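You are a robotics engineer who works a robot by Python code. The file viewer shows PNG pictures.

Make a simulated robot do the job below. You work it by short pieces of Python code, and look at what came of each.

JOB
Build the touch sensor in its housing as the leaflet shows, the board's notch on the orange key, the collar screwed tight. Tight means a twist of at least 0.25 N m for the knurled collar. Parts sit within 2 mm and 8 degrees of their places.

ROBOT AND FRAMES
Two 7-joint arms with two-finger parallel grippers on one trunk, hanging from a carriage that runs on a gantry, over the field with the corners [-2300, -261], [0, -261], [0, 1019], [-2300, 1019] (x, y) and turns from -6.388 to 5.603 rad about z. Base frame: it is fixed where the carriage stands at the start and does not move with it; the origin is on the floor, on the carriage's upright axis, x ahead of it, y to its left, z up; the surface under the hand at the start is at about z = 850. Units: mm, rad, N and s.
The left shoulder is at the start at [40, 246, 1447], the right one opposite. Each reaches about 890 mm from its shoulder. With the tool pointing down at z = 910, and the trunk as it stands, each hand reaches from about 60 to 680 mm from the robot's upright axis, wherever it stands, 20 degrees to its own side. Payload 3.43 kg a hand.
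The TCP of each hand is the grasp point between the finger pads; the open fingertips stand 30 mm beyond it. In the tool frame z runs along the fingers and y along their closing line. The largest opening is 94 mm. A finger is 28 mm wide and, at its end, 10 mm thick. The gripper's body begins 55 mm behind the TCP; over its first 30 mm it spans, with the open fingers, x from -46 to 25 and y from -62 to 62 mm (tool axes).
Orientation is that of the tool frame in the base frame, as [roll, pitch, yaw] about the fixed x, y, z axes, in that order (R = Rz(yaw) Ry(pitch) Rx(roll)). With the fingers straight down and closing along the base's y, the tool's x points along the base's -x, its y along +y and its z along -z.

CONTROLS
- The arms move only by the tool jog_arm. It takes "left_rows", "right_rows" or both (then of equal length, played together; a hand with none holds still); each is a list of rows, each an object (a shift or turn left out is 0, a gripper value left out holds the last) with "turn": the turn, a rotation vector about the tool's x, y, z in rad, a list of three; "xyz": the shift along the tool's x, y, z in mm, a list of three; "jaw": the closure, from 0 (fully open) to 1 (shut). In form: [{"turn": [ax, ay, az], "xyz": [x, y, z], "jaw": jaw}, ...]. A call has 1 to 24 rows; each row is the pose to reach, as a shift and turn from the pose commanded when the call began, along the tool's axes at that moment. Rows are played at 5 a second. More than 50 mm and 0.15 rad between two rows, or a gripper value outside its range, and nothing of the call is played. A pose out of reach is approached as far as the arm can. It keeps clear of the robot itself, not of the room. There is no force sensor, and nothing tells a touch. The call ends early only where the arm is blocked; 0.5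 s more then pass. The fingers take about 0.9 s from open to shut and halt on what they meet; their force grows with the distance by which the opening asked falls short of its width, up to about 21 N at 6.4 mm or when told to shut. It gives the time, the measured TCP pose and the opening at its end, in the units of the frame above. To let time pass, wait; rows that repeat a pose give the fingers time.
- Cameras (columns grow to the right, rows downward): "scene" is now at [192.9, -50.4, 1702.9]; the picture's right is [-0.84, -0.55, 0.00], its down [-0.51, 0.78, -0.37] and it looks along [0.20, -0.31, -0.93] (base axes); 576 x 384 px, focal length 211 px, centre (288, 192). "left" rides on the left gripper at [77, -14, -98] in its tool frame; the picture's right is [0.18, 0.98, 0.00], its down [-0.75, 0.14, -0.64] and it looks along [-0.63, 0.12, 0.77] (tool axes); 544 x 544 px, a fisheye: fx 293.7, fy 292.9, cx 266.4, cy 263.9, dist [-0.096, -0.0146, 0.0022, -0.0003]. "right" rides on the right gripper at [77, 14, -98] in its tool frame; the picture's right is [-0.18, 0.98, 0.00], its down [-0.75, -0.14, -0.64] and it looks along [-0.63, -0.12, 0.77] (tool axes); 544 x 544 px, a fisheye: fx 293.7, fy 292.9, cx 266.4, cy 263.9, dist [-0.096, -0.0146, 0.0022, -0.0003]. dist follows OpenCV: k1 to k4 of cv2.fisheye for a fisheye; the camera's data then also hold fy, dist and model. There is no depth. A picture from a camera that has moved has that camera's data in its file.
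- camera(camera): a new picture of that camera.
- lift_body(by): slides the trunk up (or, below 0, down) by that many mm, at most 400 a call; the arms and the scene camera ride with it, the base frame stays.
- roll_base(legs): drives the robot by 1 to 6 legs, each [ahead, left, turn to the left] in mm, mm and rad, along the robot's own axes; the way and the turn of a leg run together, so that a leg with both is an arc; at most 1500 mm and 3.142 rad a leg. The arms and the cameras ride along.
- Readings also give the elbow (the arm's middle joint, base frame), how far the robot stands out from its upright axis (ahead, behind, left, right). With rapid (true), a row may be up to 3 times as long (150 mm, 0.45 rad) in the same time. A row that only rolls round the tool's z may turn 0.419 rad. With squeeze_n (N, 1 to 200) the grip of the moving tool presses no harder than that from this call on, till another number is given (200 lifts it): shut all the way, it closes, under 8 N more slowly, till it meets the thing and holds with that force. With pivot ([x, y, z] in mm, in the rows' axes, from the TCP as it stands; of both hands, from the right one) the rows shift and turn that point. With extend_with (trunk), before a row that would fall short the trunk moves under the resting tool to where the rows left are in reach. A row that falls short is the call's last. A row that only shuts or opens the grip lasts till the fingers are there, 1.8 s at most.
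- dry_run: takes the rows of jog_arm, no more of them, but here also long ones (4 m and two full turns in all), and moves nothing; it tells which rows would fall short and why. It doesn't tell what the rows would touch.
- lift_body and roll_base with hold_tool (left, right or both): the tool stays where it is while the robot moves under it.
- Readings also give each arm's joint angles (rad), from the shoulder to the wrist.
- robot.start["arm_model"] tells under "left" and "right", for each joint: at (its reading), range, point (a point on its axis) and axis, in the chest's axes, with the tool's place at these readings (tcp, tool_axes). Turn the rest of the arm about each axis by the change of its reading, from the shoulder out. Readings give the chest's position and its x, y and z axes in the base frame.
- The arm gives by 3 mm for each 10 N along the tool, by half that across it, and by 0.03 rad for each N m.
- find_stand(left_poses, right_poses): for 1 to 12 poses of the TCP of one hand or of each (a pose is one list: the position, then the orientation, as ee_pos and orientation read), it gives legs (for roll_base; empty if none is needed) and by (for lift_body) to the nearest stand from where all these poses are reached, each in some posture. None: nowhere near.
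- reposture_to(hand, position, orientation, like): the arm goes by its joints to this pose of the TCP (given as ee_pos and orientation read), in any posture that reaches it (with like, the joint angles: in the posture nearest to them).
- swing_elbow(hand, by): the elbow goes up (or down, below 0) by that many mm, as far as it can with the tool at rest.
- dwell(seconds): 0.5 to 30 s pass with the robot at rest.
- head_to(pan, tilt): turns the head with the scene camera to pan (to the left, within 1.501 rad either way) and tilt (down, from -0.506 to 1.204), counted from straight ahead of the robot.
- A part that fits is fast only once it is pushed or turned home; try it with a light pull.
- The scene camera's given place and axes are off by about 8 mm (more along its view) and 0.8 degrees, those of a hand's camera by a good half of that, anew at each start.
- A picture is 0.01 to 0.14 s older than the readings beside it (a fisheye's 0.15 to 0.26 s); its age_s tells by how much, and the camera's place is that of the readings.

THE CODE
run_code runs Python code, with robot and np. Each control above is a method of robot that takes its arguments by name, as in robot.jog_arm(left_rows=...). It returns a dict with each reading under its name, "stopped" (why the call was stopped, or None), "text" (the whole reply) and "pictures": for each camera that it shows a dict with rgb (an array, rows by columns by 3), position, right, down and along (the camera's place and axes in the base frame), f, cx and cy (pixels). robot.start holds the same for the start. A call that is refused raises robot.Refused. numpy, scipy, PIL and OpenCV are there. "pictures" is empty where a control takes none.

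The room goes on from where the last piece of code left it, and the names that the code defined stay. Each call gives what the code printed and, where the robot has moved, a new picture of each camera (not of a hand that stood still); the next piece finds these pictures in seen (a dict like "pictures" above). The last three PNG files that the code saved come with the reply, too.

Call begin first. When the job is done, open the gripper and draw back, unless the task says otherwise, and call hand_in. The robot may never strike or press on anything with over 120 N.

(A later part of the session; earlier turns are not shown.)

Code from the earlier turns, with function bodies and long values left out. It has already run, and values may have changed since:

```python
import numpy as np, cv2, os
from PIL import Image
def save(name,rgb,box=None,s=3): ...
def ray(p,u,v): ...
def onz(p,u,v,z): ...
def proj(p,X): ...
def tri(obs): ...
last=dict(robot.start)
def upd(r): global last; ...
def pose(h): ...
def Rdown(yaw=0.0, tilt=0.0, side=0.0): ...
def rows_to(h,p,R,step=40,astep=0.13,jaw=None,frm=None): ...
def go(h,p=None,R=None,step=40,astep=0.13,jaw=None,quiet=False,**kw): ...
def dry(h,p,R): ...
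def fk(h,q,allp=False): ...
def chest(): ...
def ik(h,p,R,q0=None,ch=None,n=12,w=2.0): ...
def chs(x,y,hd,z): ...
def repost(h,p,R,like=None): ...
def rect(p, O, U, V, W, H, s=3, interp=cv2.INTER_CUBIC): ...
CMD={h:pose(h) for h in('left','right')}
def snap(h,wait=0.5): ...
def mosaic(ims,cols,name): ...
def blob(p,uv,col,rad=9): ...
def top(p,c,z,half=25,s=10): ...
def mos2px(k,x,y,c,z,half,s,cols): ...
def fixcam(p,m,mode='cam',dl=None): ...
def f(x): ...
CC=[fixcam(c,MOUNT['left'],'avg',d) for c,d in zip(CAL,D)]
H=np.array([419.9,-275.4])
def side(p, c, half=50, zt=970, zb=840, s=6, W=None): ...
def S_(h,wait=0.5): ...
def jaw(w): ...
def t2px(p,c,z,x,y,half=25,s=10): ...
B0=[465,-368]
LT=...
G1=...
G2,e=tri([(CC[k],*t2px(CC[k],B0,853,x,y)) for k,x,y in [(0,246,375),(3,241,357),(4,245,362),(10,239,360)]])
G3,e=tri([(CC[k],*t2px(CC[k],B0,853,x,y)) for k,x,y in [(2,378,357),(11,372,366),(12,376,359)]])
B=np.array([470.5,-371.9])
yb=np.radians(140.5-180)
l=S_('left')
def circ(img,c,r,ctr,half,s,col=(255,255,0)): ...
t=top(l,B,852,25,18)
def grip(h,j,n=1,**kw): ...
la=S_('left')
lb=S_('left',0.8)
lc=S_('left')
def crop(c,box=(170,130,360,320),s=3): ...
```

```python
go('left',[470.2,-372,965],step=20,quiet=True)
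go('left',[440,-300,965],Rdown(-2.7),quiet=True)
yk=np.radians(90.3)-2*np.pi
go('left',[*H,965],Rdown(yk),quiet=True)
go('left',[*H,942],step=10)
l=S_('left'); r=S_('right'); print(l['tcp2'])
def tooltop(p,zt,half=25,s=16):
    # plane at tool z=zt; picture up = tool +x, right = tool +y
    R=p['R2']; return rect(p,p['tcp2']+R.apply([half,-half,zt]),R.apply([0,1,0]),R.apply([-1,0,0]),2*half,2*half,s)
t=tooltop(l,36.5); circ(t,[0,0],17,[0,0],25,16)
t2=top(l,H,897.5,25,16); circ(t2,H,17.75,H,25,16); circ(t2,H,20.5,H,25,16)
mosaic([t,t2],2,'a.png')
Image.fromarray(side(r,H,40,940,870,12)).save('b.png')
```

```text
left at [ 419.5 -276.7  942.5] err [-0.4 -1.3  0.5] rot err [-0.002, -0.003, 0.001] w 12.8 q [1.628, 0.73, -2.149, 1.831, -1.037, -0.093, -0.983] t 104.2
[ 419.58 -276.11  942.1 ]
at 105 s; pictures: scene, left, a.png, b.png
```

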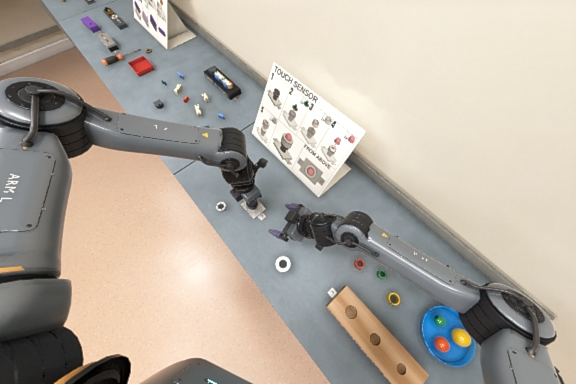

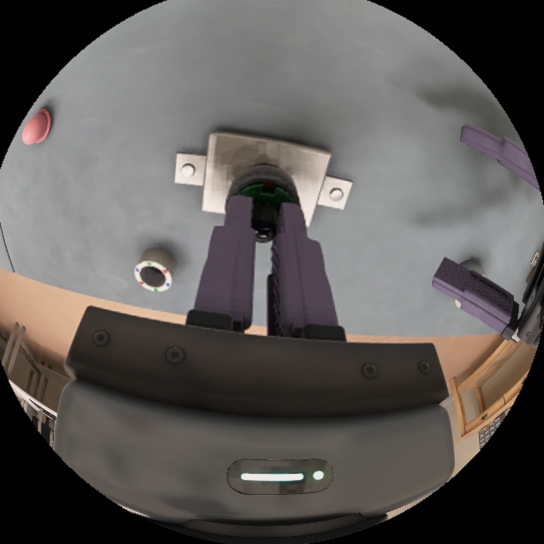

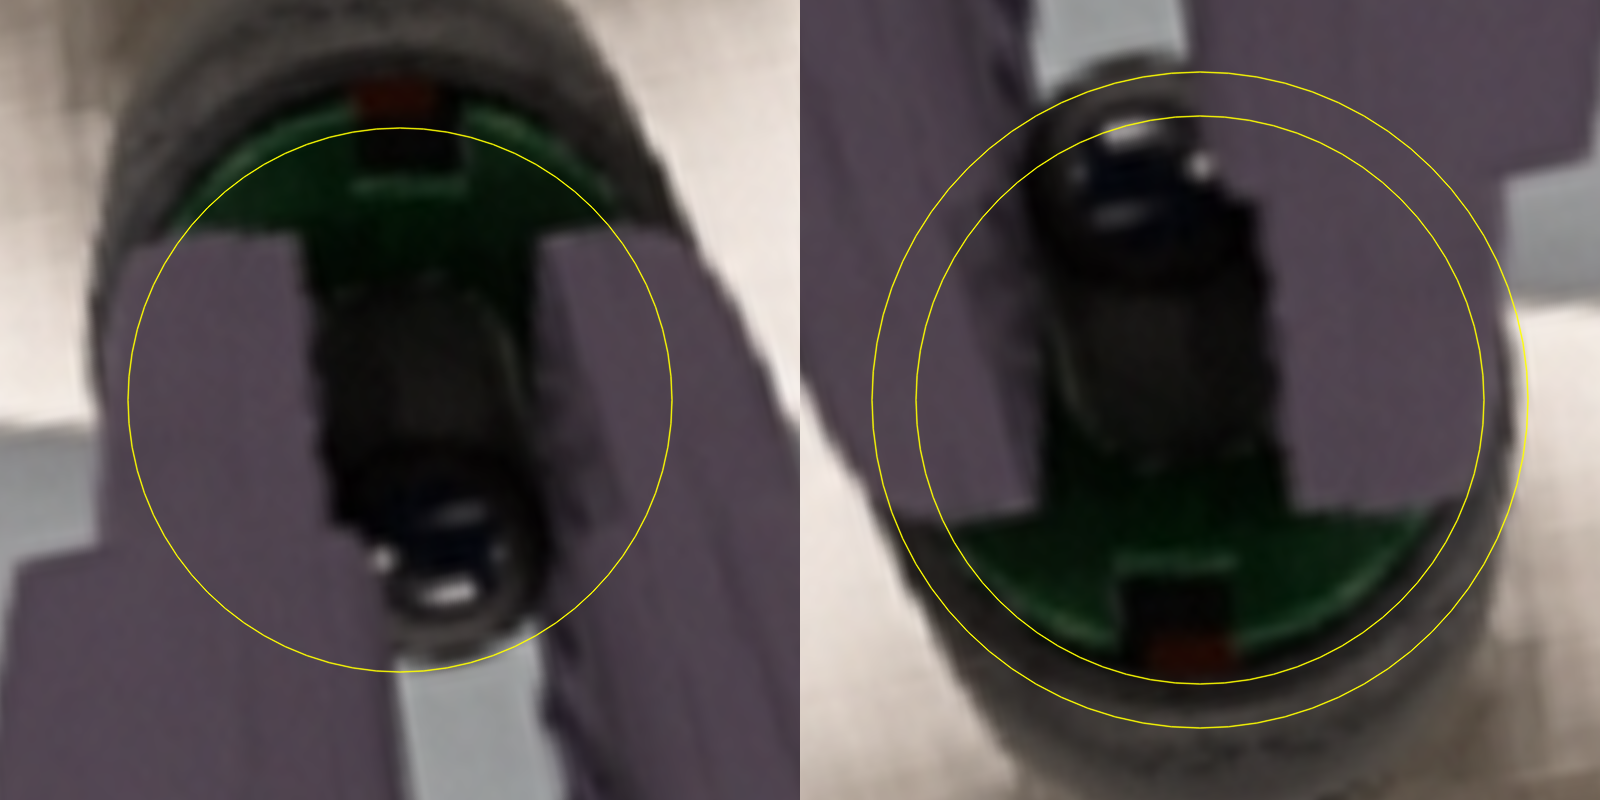

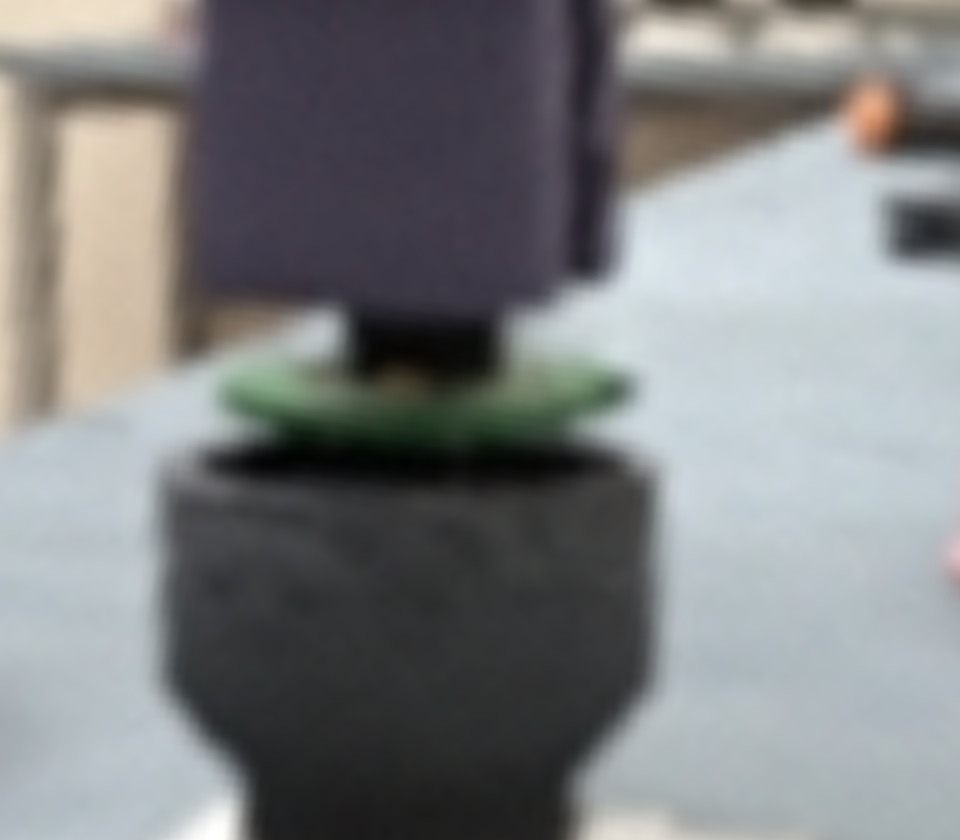

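```python
def look(zt=36.5,rad=17,ztop=940,zbot=870,gain=1.0):
    global l,r
    l=S_('left'); r=S_('right'); print('tcp',l['tcp2'],'cmd',CMD['left'][0],'w',last['left_width'])
    t=tooltop(l,zt,28,14); t=(255*(t/255.)**0.7).astype(np.uint8); circ(t,[0,0],rad,[0,0],28,14)
    s=side(r,H,40,ztop,zbot,12); s=(255*(s/255.)**0.8).astype(np.uint8)
    mosaic([t,s],2,'a.png')
go('left',[H[0],H[1]+1.3,938.5],step=2)
look()
```

```text
left at [ 421.7 -275.6  938.3] err [ 1.8 -1.5 -0.2] rot err [0.0, -0.003, 0.001] w 12.8 q [1.623, 0.731, -2.15, 1.827, -1.031, -0.096, -0.988] t 105.9
tcp [ 421.01 -275.    937.92] cmd [ 419.9 -274.1  938.5] w 12.8
at 107 s; pictures: scene, a.png
```

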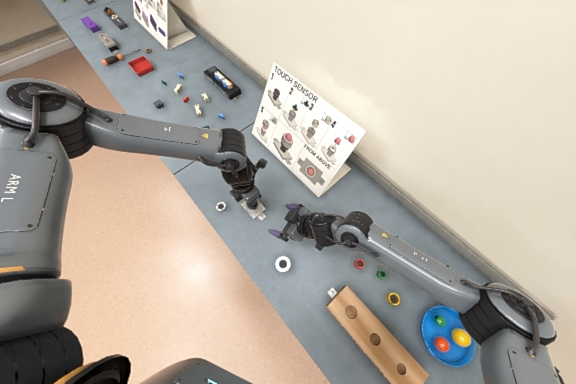

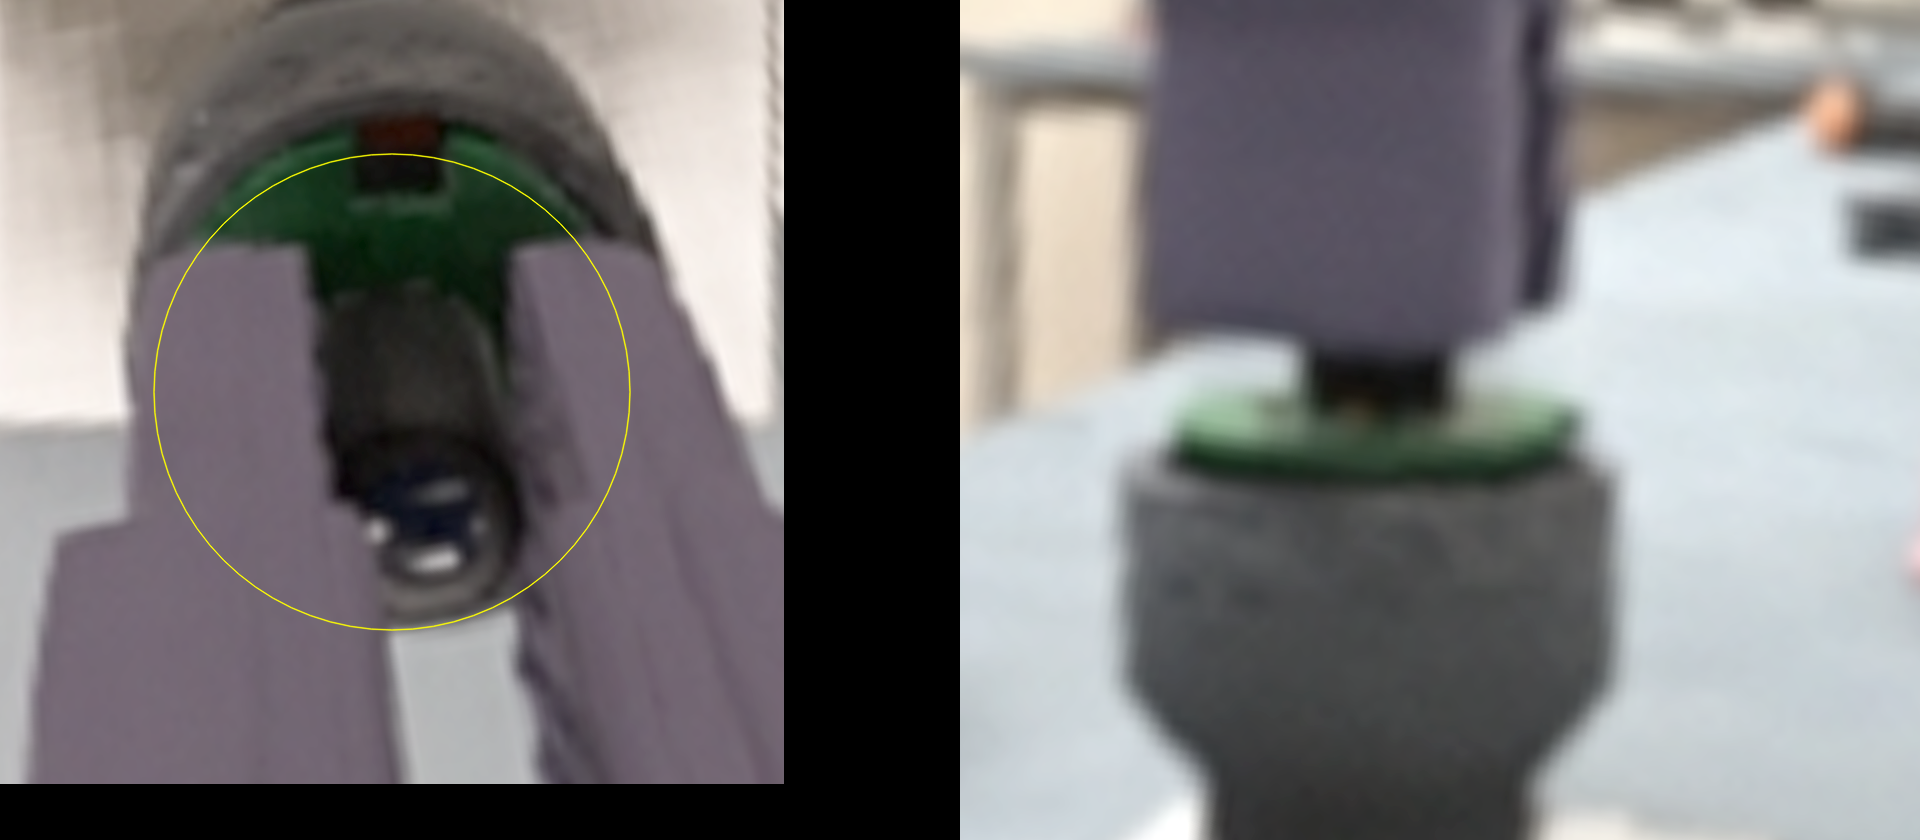

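```python
go('left',[H[0]-0.6,H[1]+1.7,937.5],step=1,quiet=True)
go('left',[H[0]-0.6,H[1]+1.7,933.5],step=1)
look()
```

```text
left at [ 420.4 -275.   935.1] err [ 1.1 -1.3  1.6] rot err [0.0, -0.003, 0.001] w 12.8 q [1.613, 0.728, -2.152, 1.82, -1.025, -0.103, -0.99] t 108.6
tcp [ 419.97 -274.18  934.54] cmd [ 419.3 -273.7  933.5] w 12.8
at 110 s; pictures: scene, left, a.png
```

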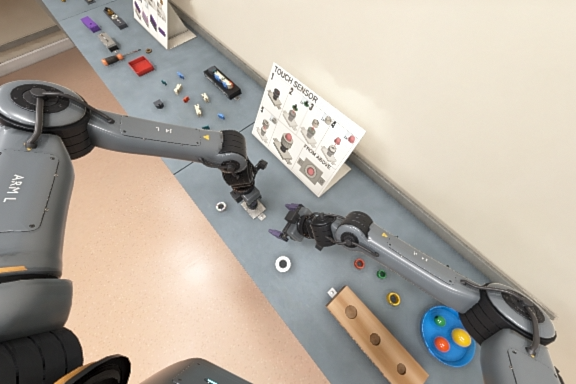

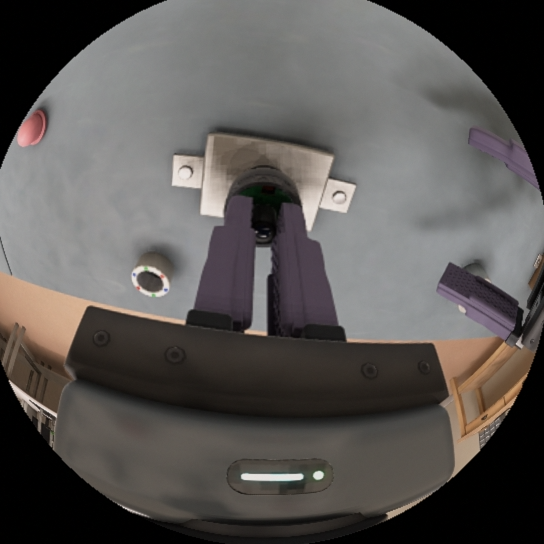

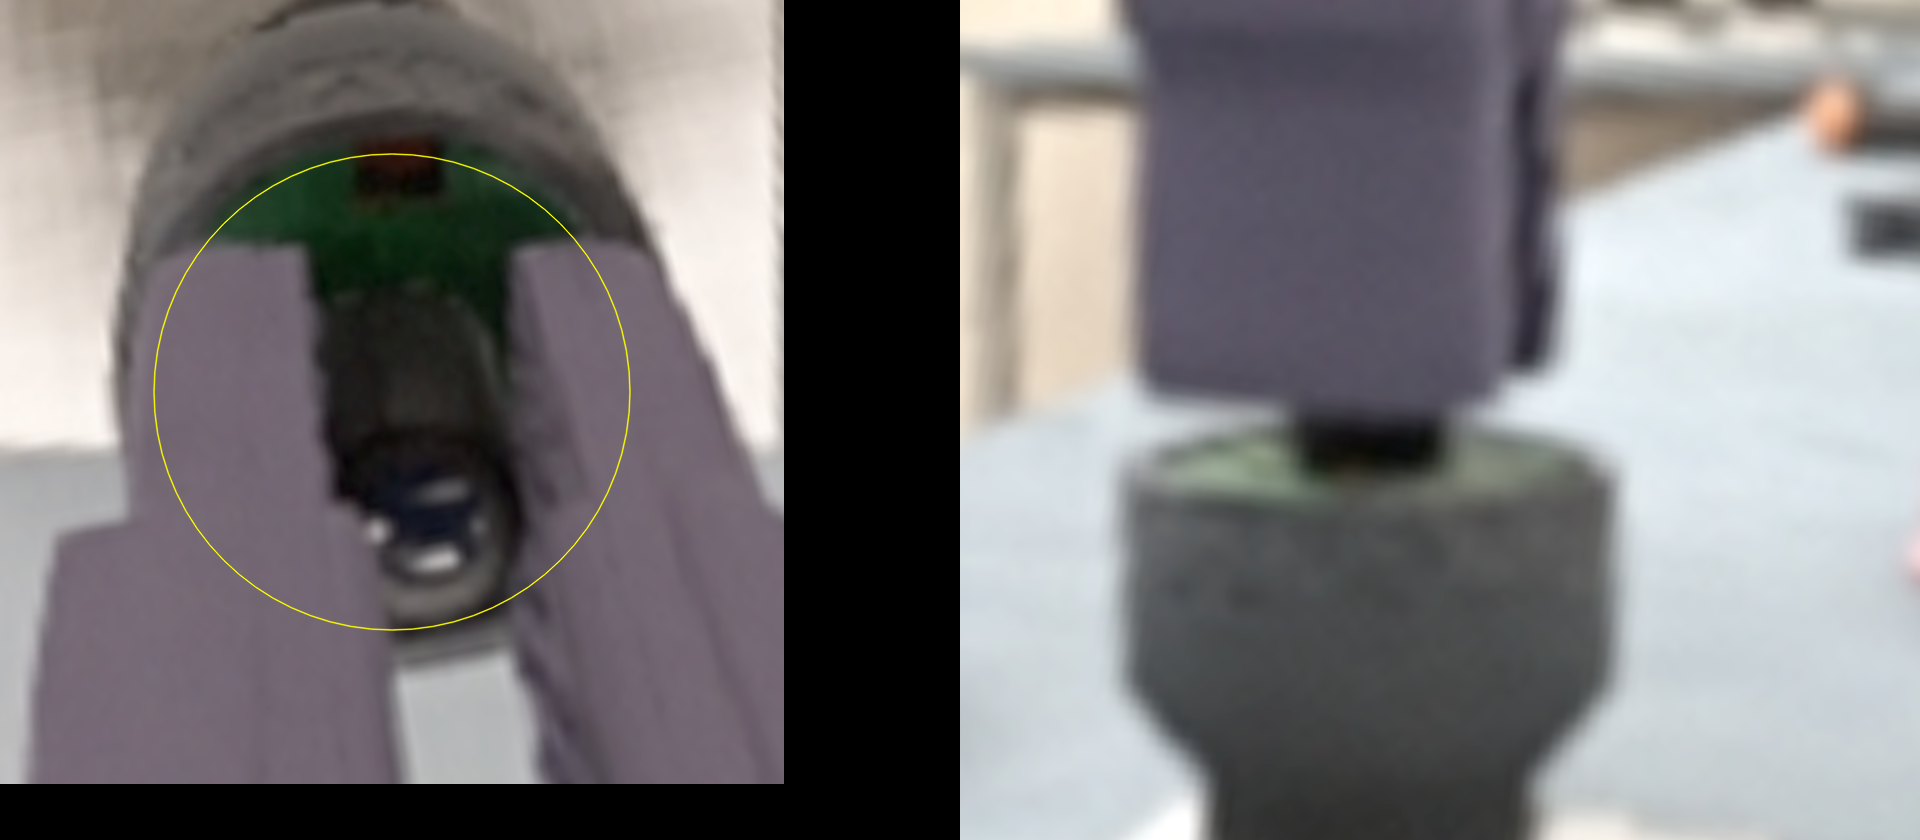

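```python
go('left',[H[0]-0.7,H[1]+1.7,928.2],step=1)
look()
```

```text
left at [ 420.1 -273.1  928.4] err [0.9 0.6 0.2] rot err [0.0, -0.003, 0.001] w 12.8 q [1.602, 0.724, -2.155, 1.812, -1.016, -0.106, -0.995] t 110.8
tcp [ 420.3  -273.61  927.98] cmd [ 419.2 -273.7  928.2] w 12.8
at 112 s; pictures: scene, left, a.png
```

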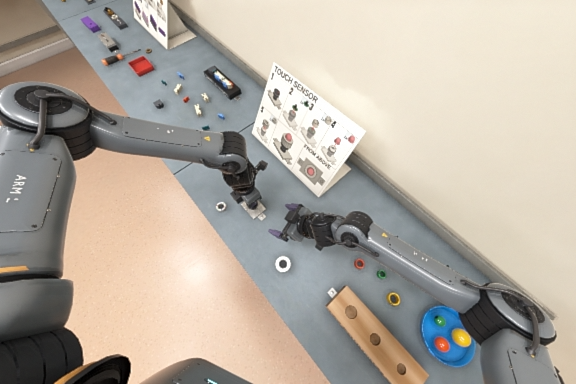

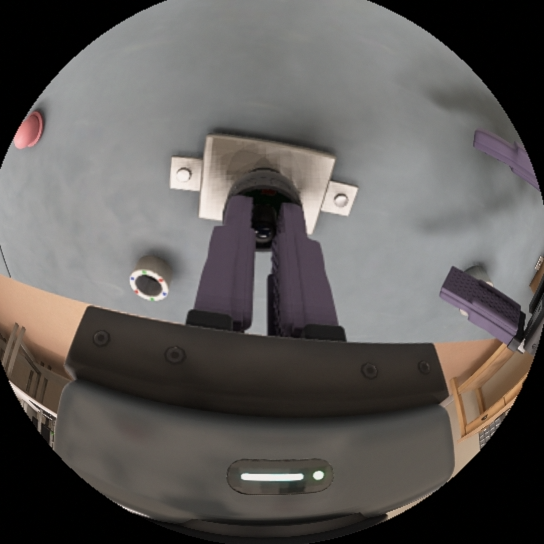

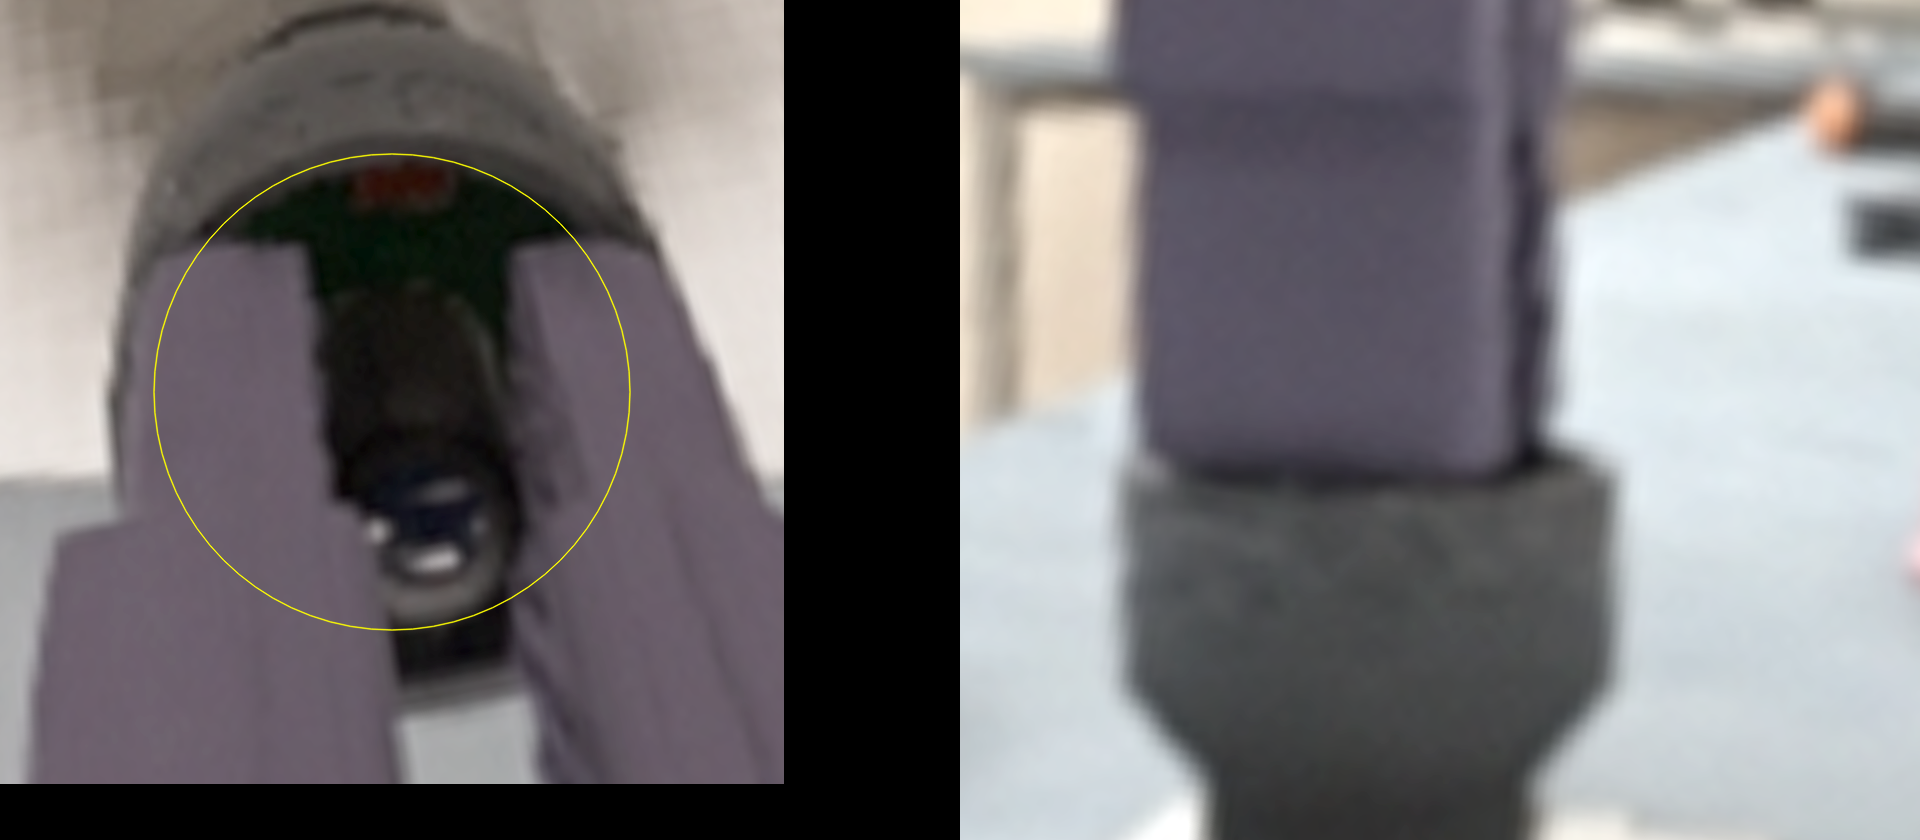

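```python
grip('left',jaw(24),3)
go('left',[H[0]-0.7,H[1]+1.7,965],step=10,quiet=True)
grip('left',jaw(60),1)
r=S_('right')
V1=[]
go('left',[H[0],H[1]+55,950],Rdown(yk)); V1.append(S_('left'))
go('left',[H[0]+5,H[1]+5,962],Rdown(-3.1)); V1.append(S_('left'))
go('left',[H[0]+5,H[1],962],Rdown(-1.57)); V1.append(S_('left'))
mosaic([top(c,H,892,25,12) for c in V1]+[side(r,H,25,925,875,12)],2,'a.png')
```

```text
left width 24.1 [420.1, -273.7, 928.0]
left width 60.2 [420.2, -274.6, 964.7]
left at [ 419.4 -222.4  949.4] err [-0.5 -2.  -0.6] rot err [-0.002, -0.003, 0.001] w 60.2 q [1.644, 0.878, -2.161, 2.011, -1.063, -0.176, -0.974] t 116.6
left at [ 425.  -270.8  961.6] err [ 0.1 -0.4 -0.4] rot err [-0.003, -0.003, -0.002] w 60.2 q [1.573, 0.812, -1.979, 1.866, -1.176, -0.119, 0.593] t 120.2
left at [ 425.2 -276.1  961.9] err [ 0.3 -0.7 -0.1] rot err [-0.002, -0.005, -0.001] w 60.2 q [1.431, 0.826, -1.789, 1.831, -1.285, -0.176, 2.08] t 123.6
at 124 s; pictures: scene, left, a.png
```

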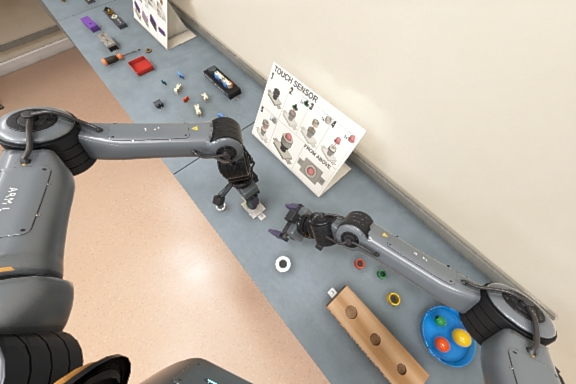

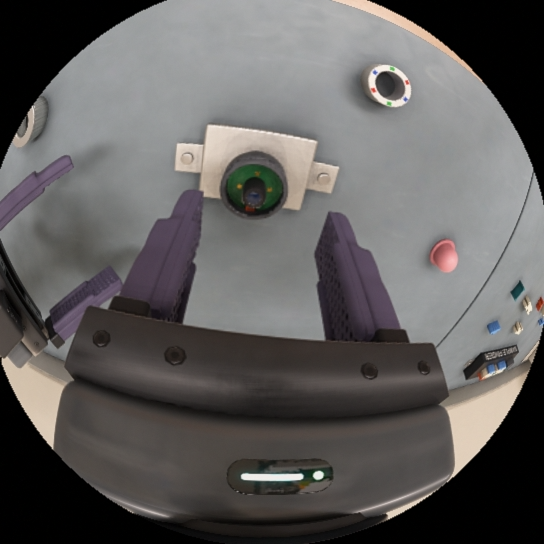

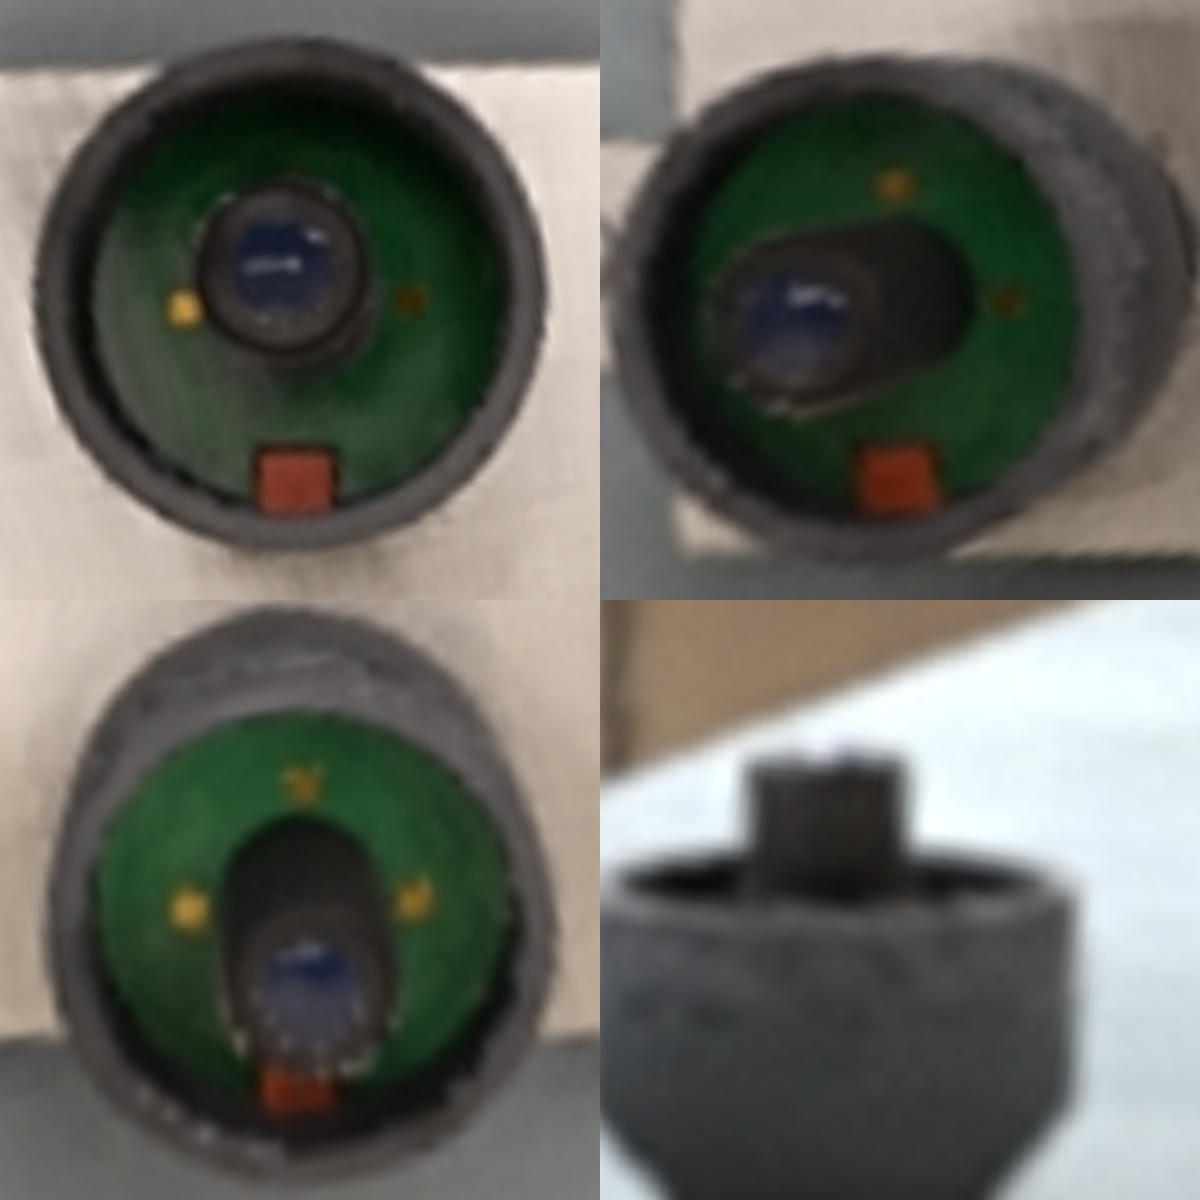

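```python
RG=np.array([495.9,-184.4]); yr=yk+np.radians(37.5)
go('left',[480,-200,975],Rdown(-3.0),jaw=jaw(60),quiet=True)
go('left',[*RG,960],Rdown(yr),quiet=True)
go('left',[*RG,915],step=15)
l=S_('left'); print(l['tcp2'])
t=top(l,RG,869.9,25,16); circ(t,RG,17,RG,25,16); Image.fromarray(t).save('a.png')
```

```text
left at [ 495.7 -184.7  915.3] err [-0.2 -0.3  0.3] rot err [0.0, 0.001, 0.002] w 60.2 q [1.454, 1.084, -2.012, 1.869, -1.058, -0.206, -0.646] t 129.9
[ 496.64 -184.18  915.18]
at 130 s; pictures: scene, left, a.png
```

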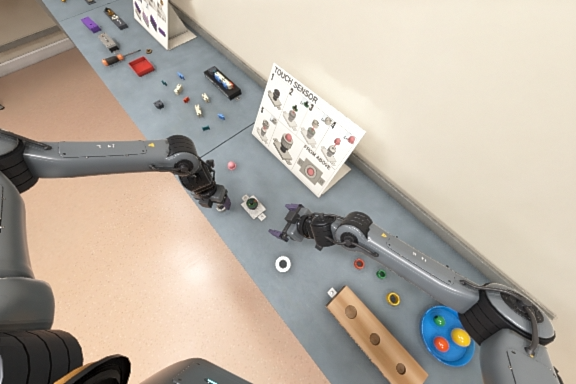

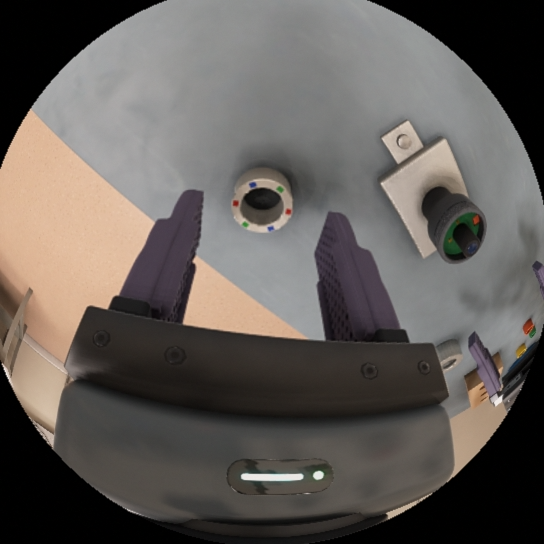

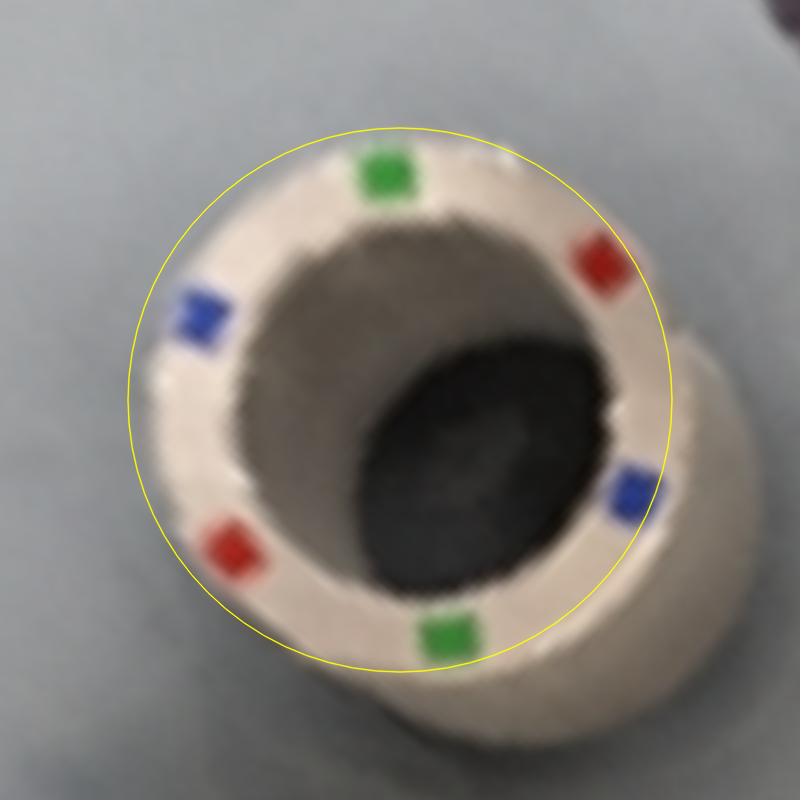

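```python
RG2=RG+[0.4,-0.6]
go('left',[*RG2,889],step=8)
grip('left',1,1,squeeze_n=7); robot.dwell(seconds=0.6)
grip('left',1,2,squeeze_n=15)
lb=S_('left'); print(lb['tcp2'])
go('left',[*RG2,975],step=15,quiet=True)
go('left',[*H,975],Rdown(yk),step=25,quiet=True)
go('left',[H[0]-0.3,H[1]+0.3,955],step=8)
look(19,17,945,875)
```

```text
left at [ 496.6 -186.3  890. ] err [ 0.3 -1.3  1. ] rot err [0.0, 0.001, 0.002] w 60.2 q [1.417, 1.045, -2.051, 1.812, -0.984, -0.213, -0.668] t 131.4
left width 33.8 [496.7, -186.5, 890.2]
left width 33.5 [496.7, -186.5, 890.2]
[ 496.87 -186.55  890.16]
left at [ 420.6 -276.1  956. ] err [ 1. -1.  1.] rot err [-0.005, 0.0, -0.001] w 33.5 q [1.552, 0.782, -1.998, 1.841, -1.143, -0.131, -1.012] t 140.4
tcp [ 419.72 -275.26  955.51] cmd [ 419.6 -275.1  955. ] w 33.5
at 141 s; pictures: scene, left, a.png
```

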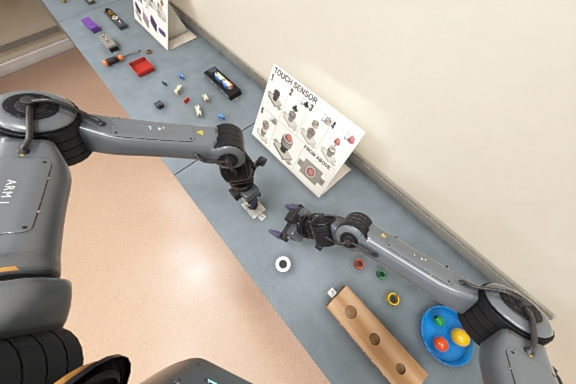

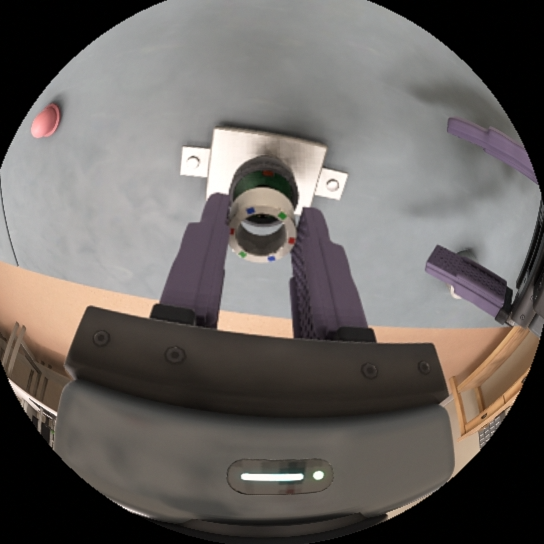

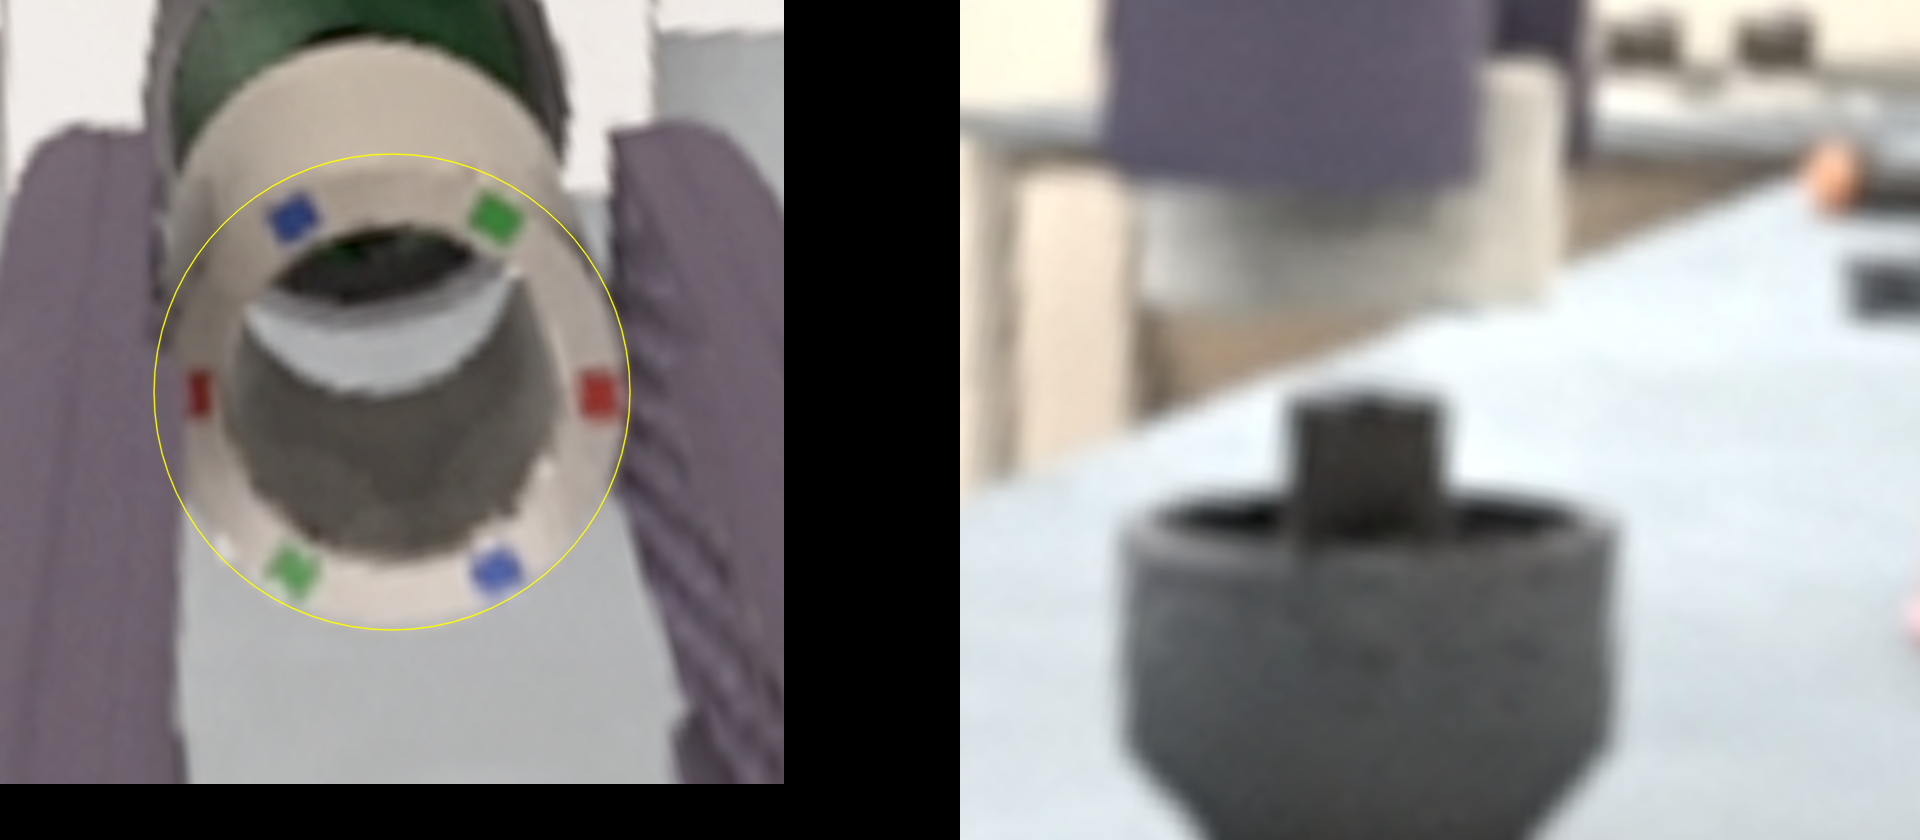

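```python
go('left',[H[0]-0.3,H[1]-0.5,939.5],step=3)
look(41.5,20.5,945,875)
```

```text
left at [ 419.1 -276.1  939. ] err [-0.5 -0.2 -0.5] rot err [-0.003, 0.0, -0.0] w 33.5 q [1.518, 0.768, -2.007, 1.808, -1.115, -0.147, -1.03] t 142.9
tcp [ 419.3  -275.89  939.53] cmd [ 419.6 -275.9  939.5] w 33.5
at 144 s; pictures: scene, left, a.png
```

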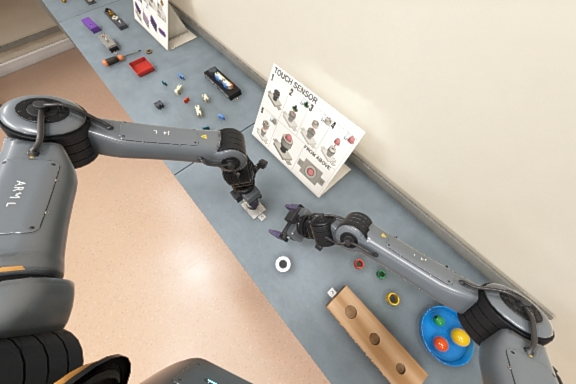

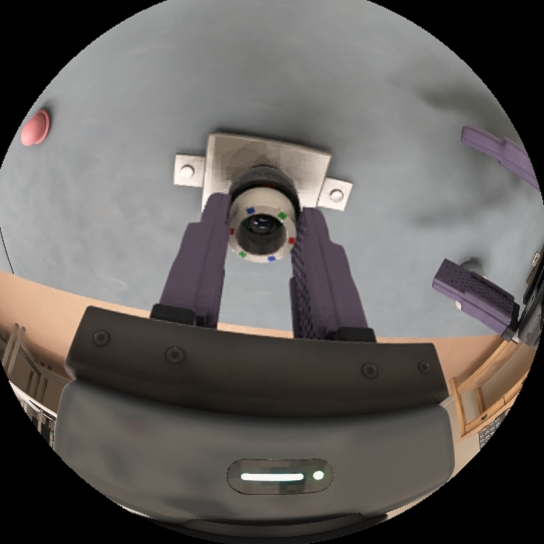

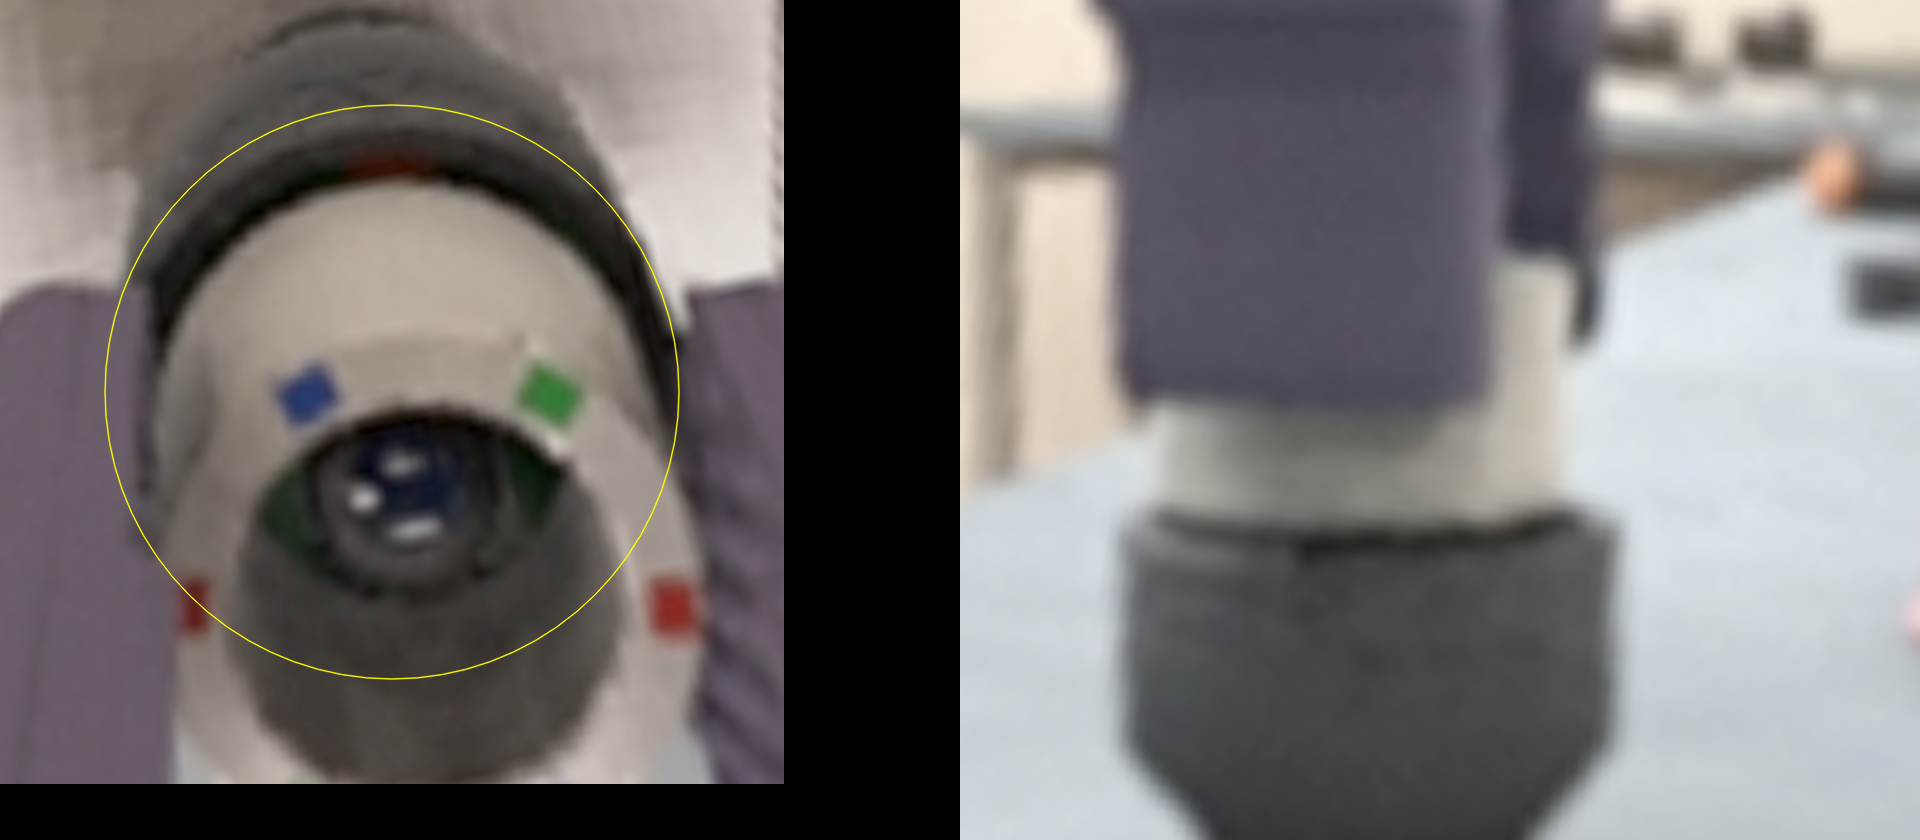

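```python
pr=np.array([H[0]-0.85,H[1]-1.2])
go('left',[*pr,939],step=1,quiet=True)
go('left',[*pr,935],step=1)
look(37,20.5,945,875)
```

```text
left at [ 419.2 -275.9  936.1] err [0.15 0.7  1.1 ] rot err [-0.003, 0.0, -0.0] w 33.5 q [1.51, 0.763, -2.007, 1.799, -1.108, -0.15, -1.033] t 145.6
tcp [ 419.14 -275.81  936.26] cmd [ 419.05 -276.6   935.  ] w 33.5
at 147 s; pictures: scene, left, a.png
```

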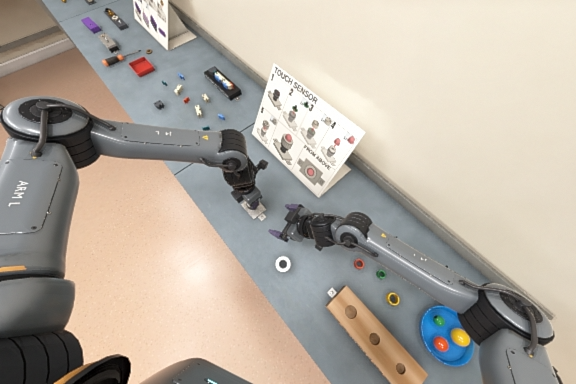

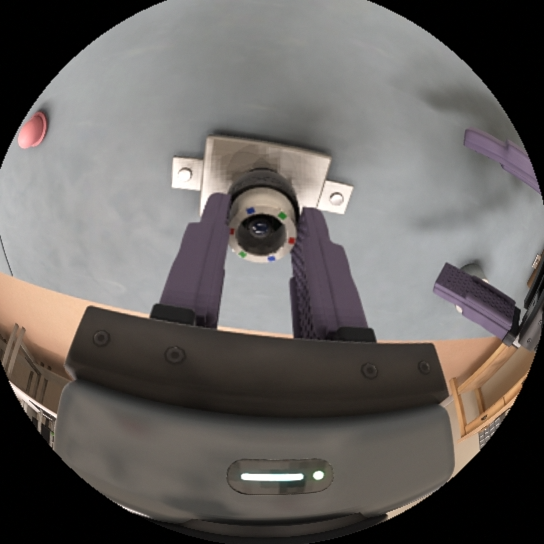

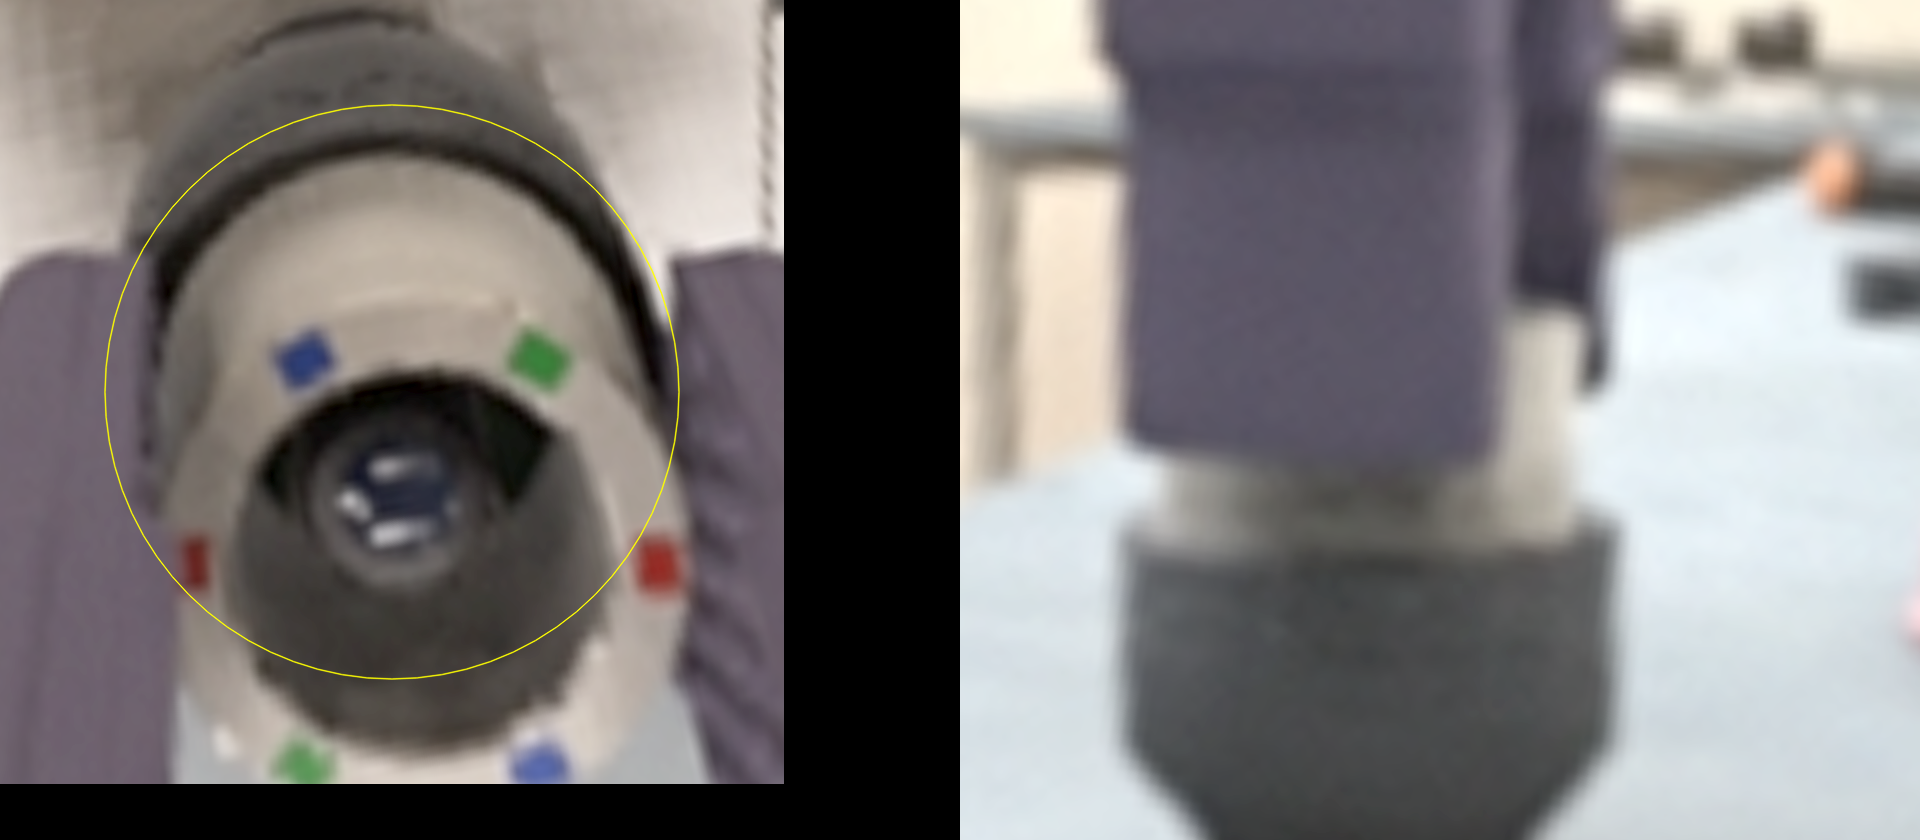

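```python
go('left',[*pr,930.5],step=1)
look(19,17,945,875)
```

```text
left at [ 418.  -275.3  931.7] err [-1.05  1.3   1.2 ] rot err [-0.003, 0.0, -0.0] w 33.5 q [1.503, 0.759, -2.011, 1.792, -1.101, -0.154, -1.038] t 147.8
tcp [ 418.52 -275.94  931.83] cmd [ 419.05 -276.6   930.5 ] w 33.5
at 149 s; pictures: scene, left, a.png
```

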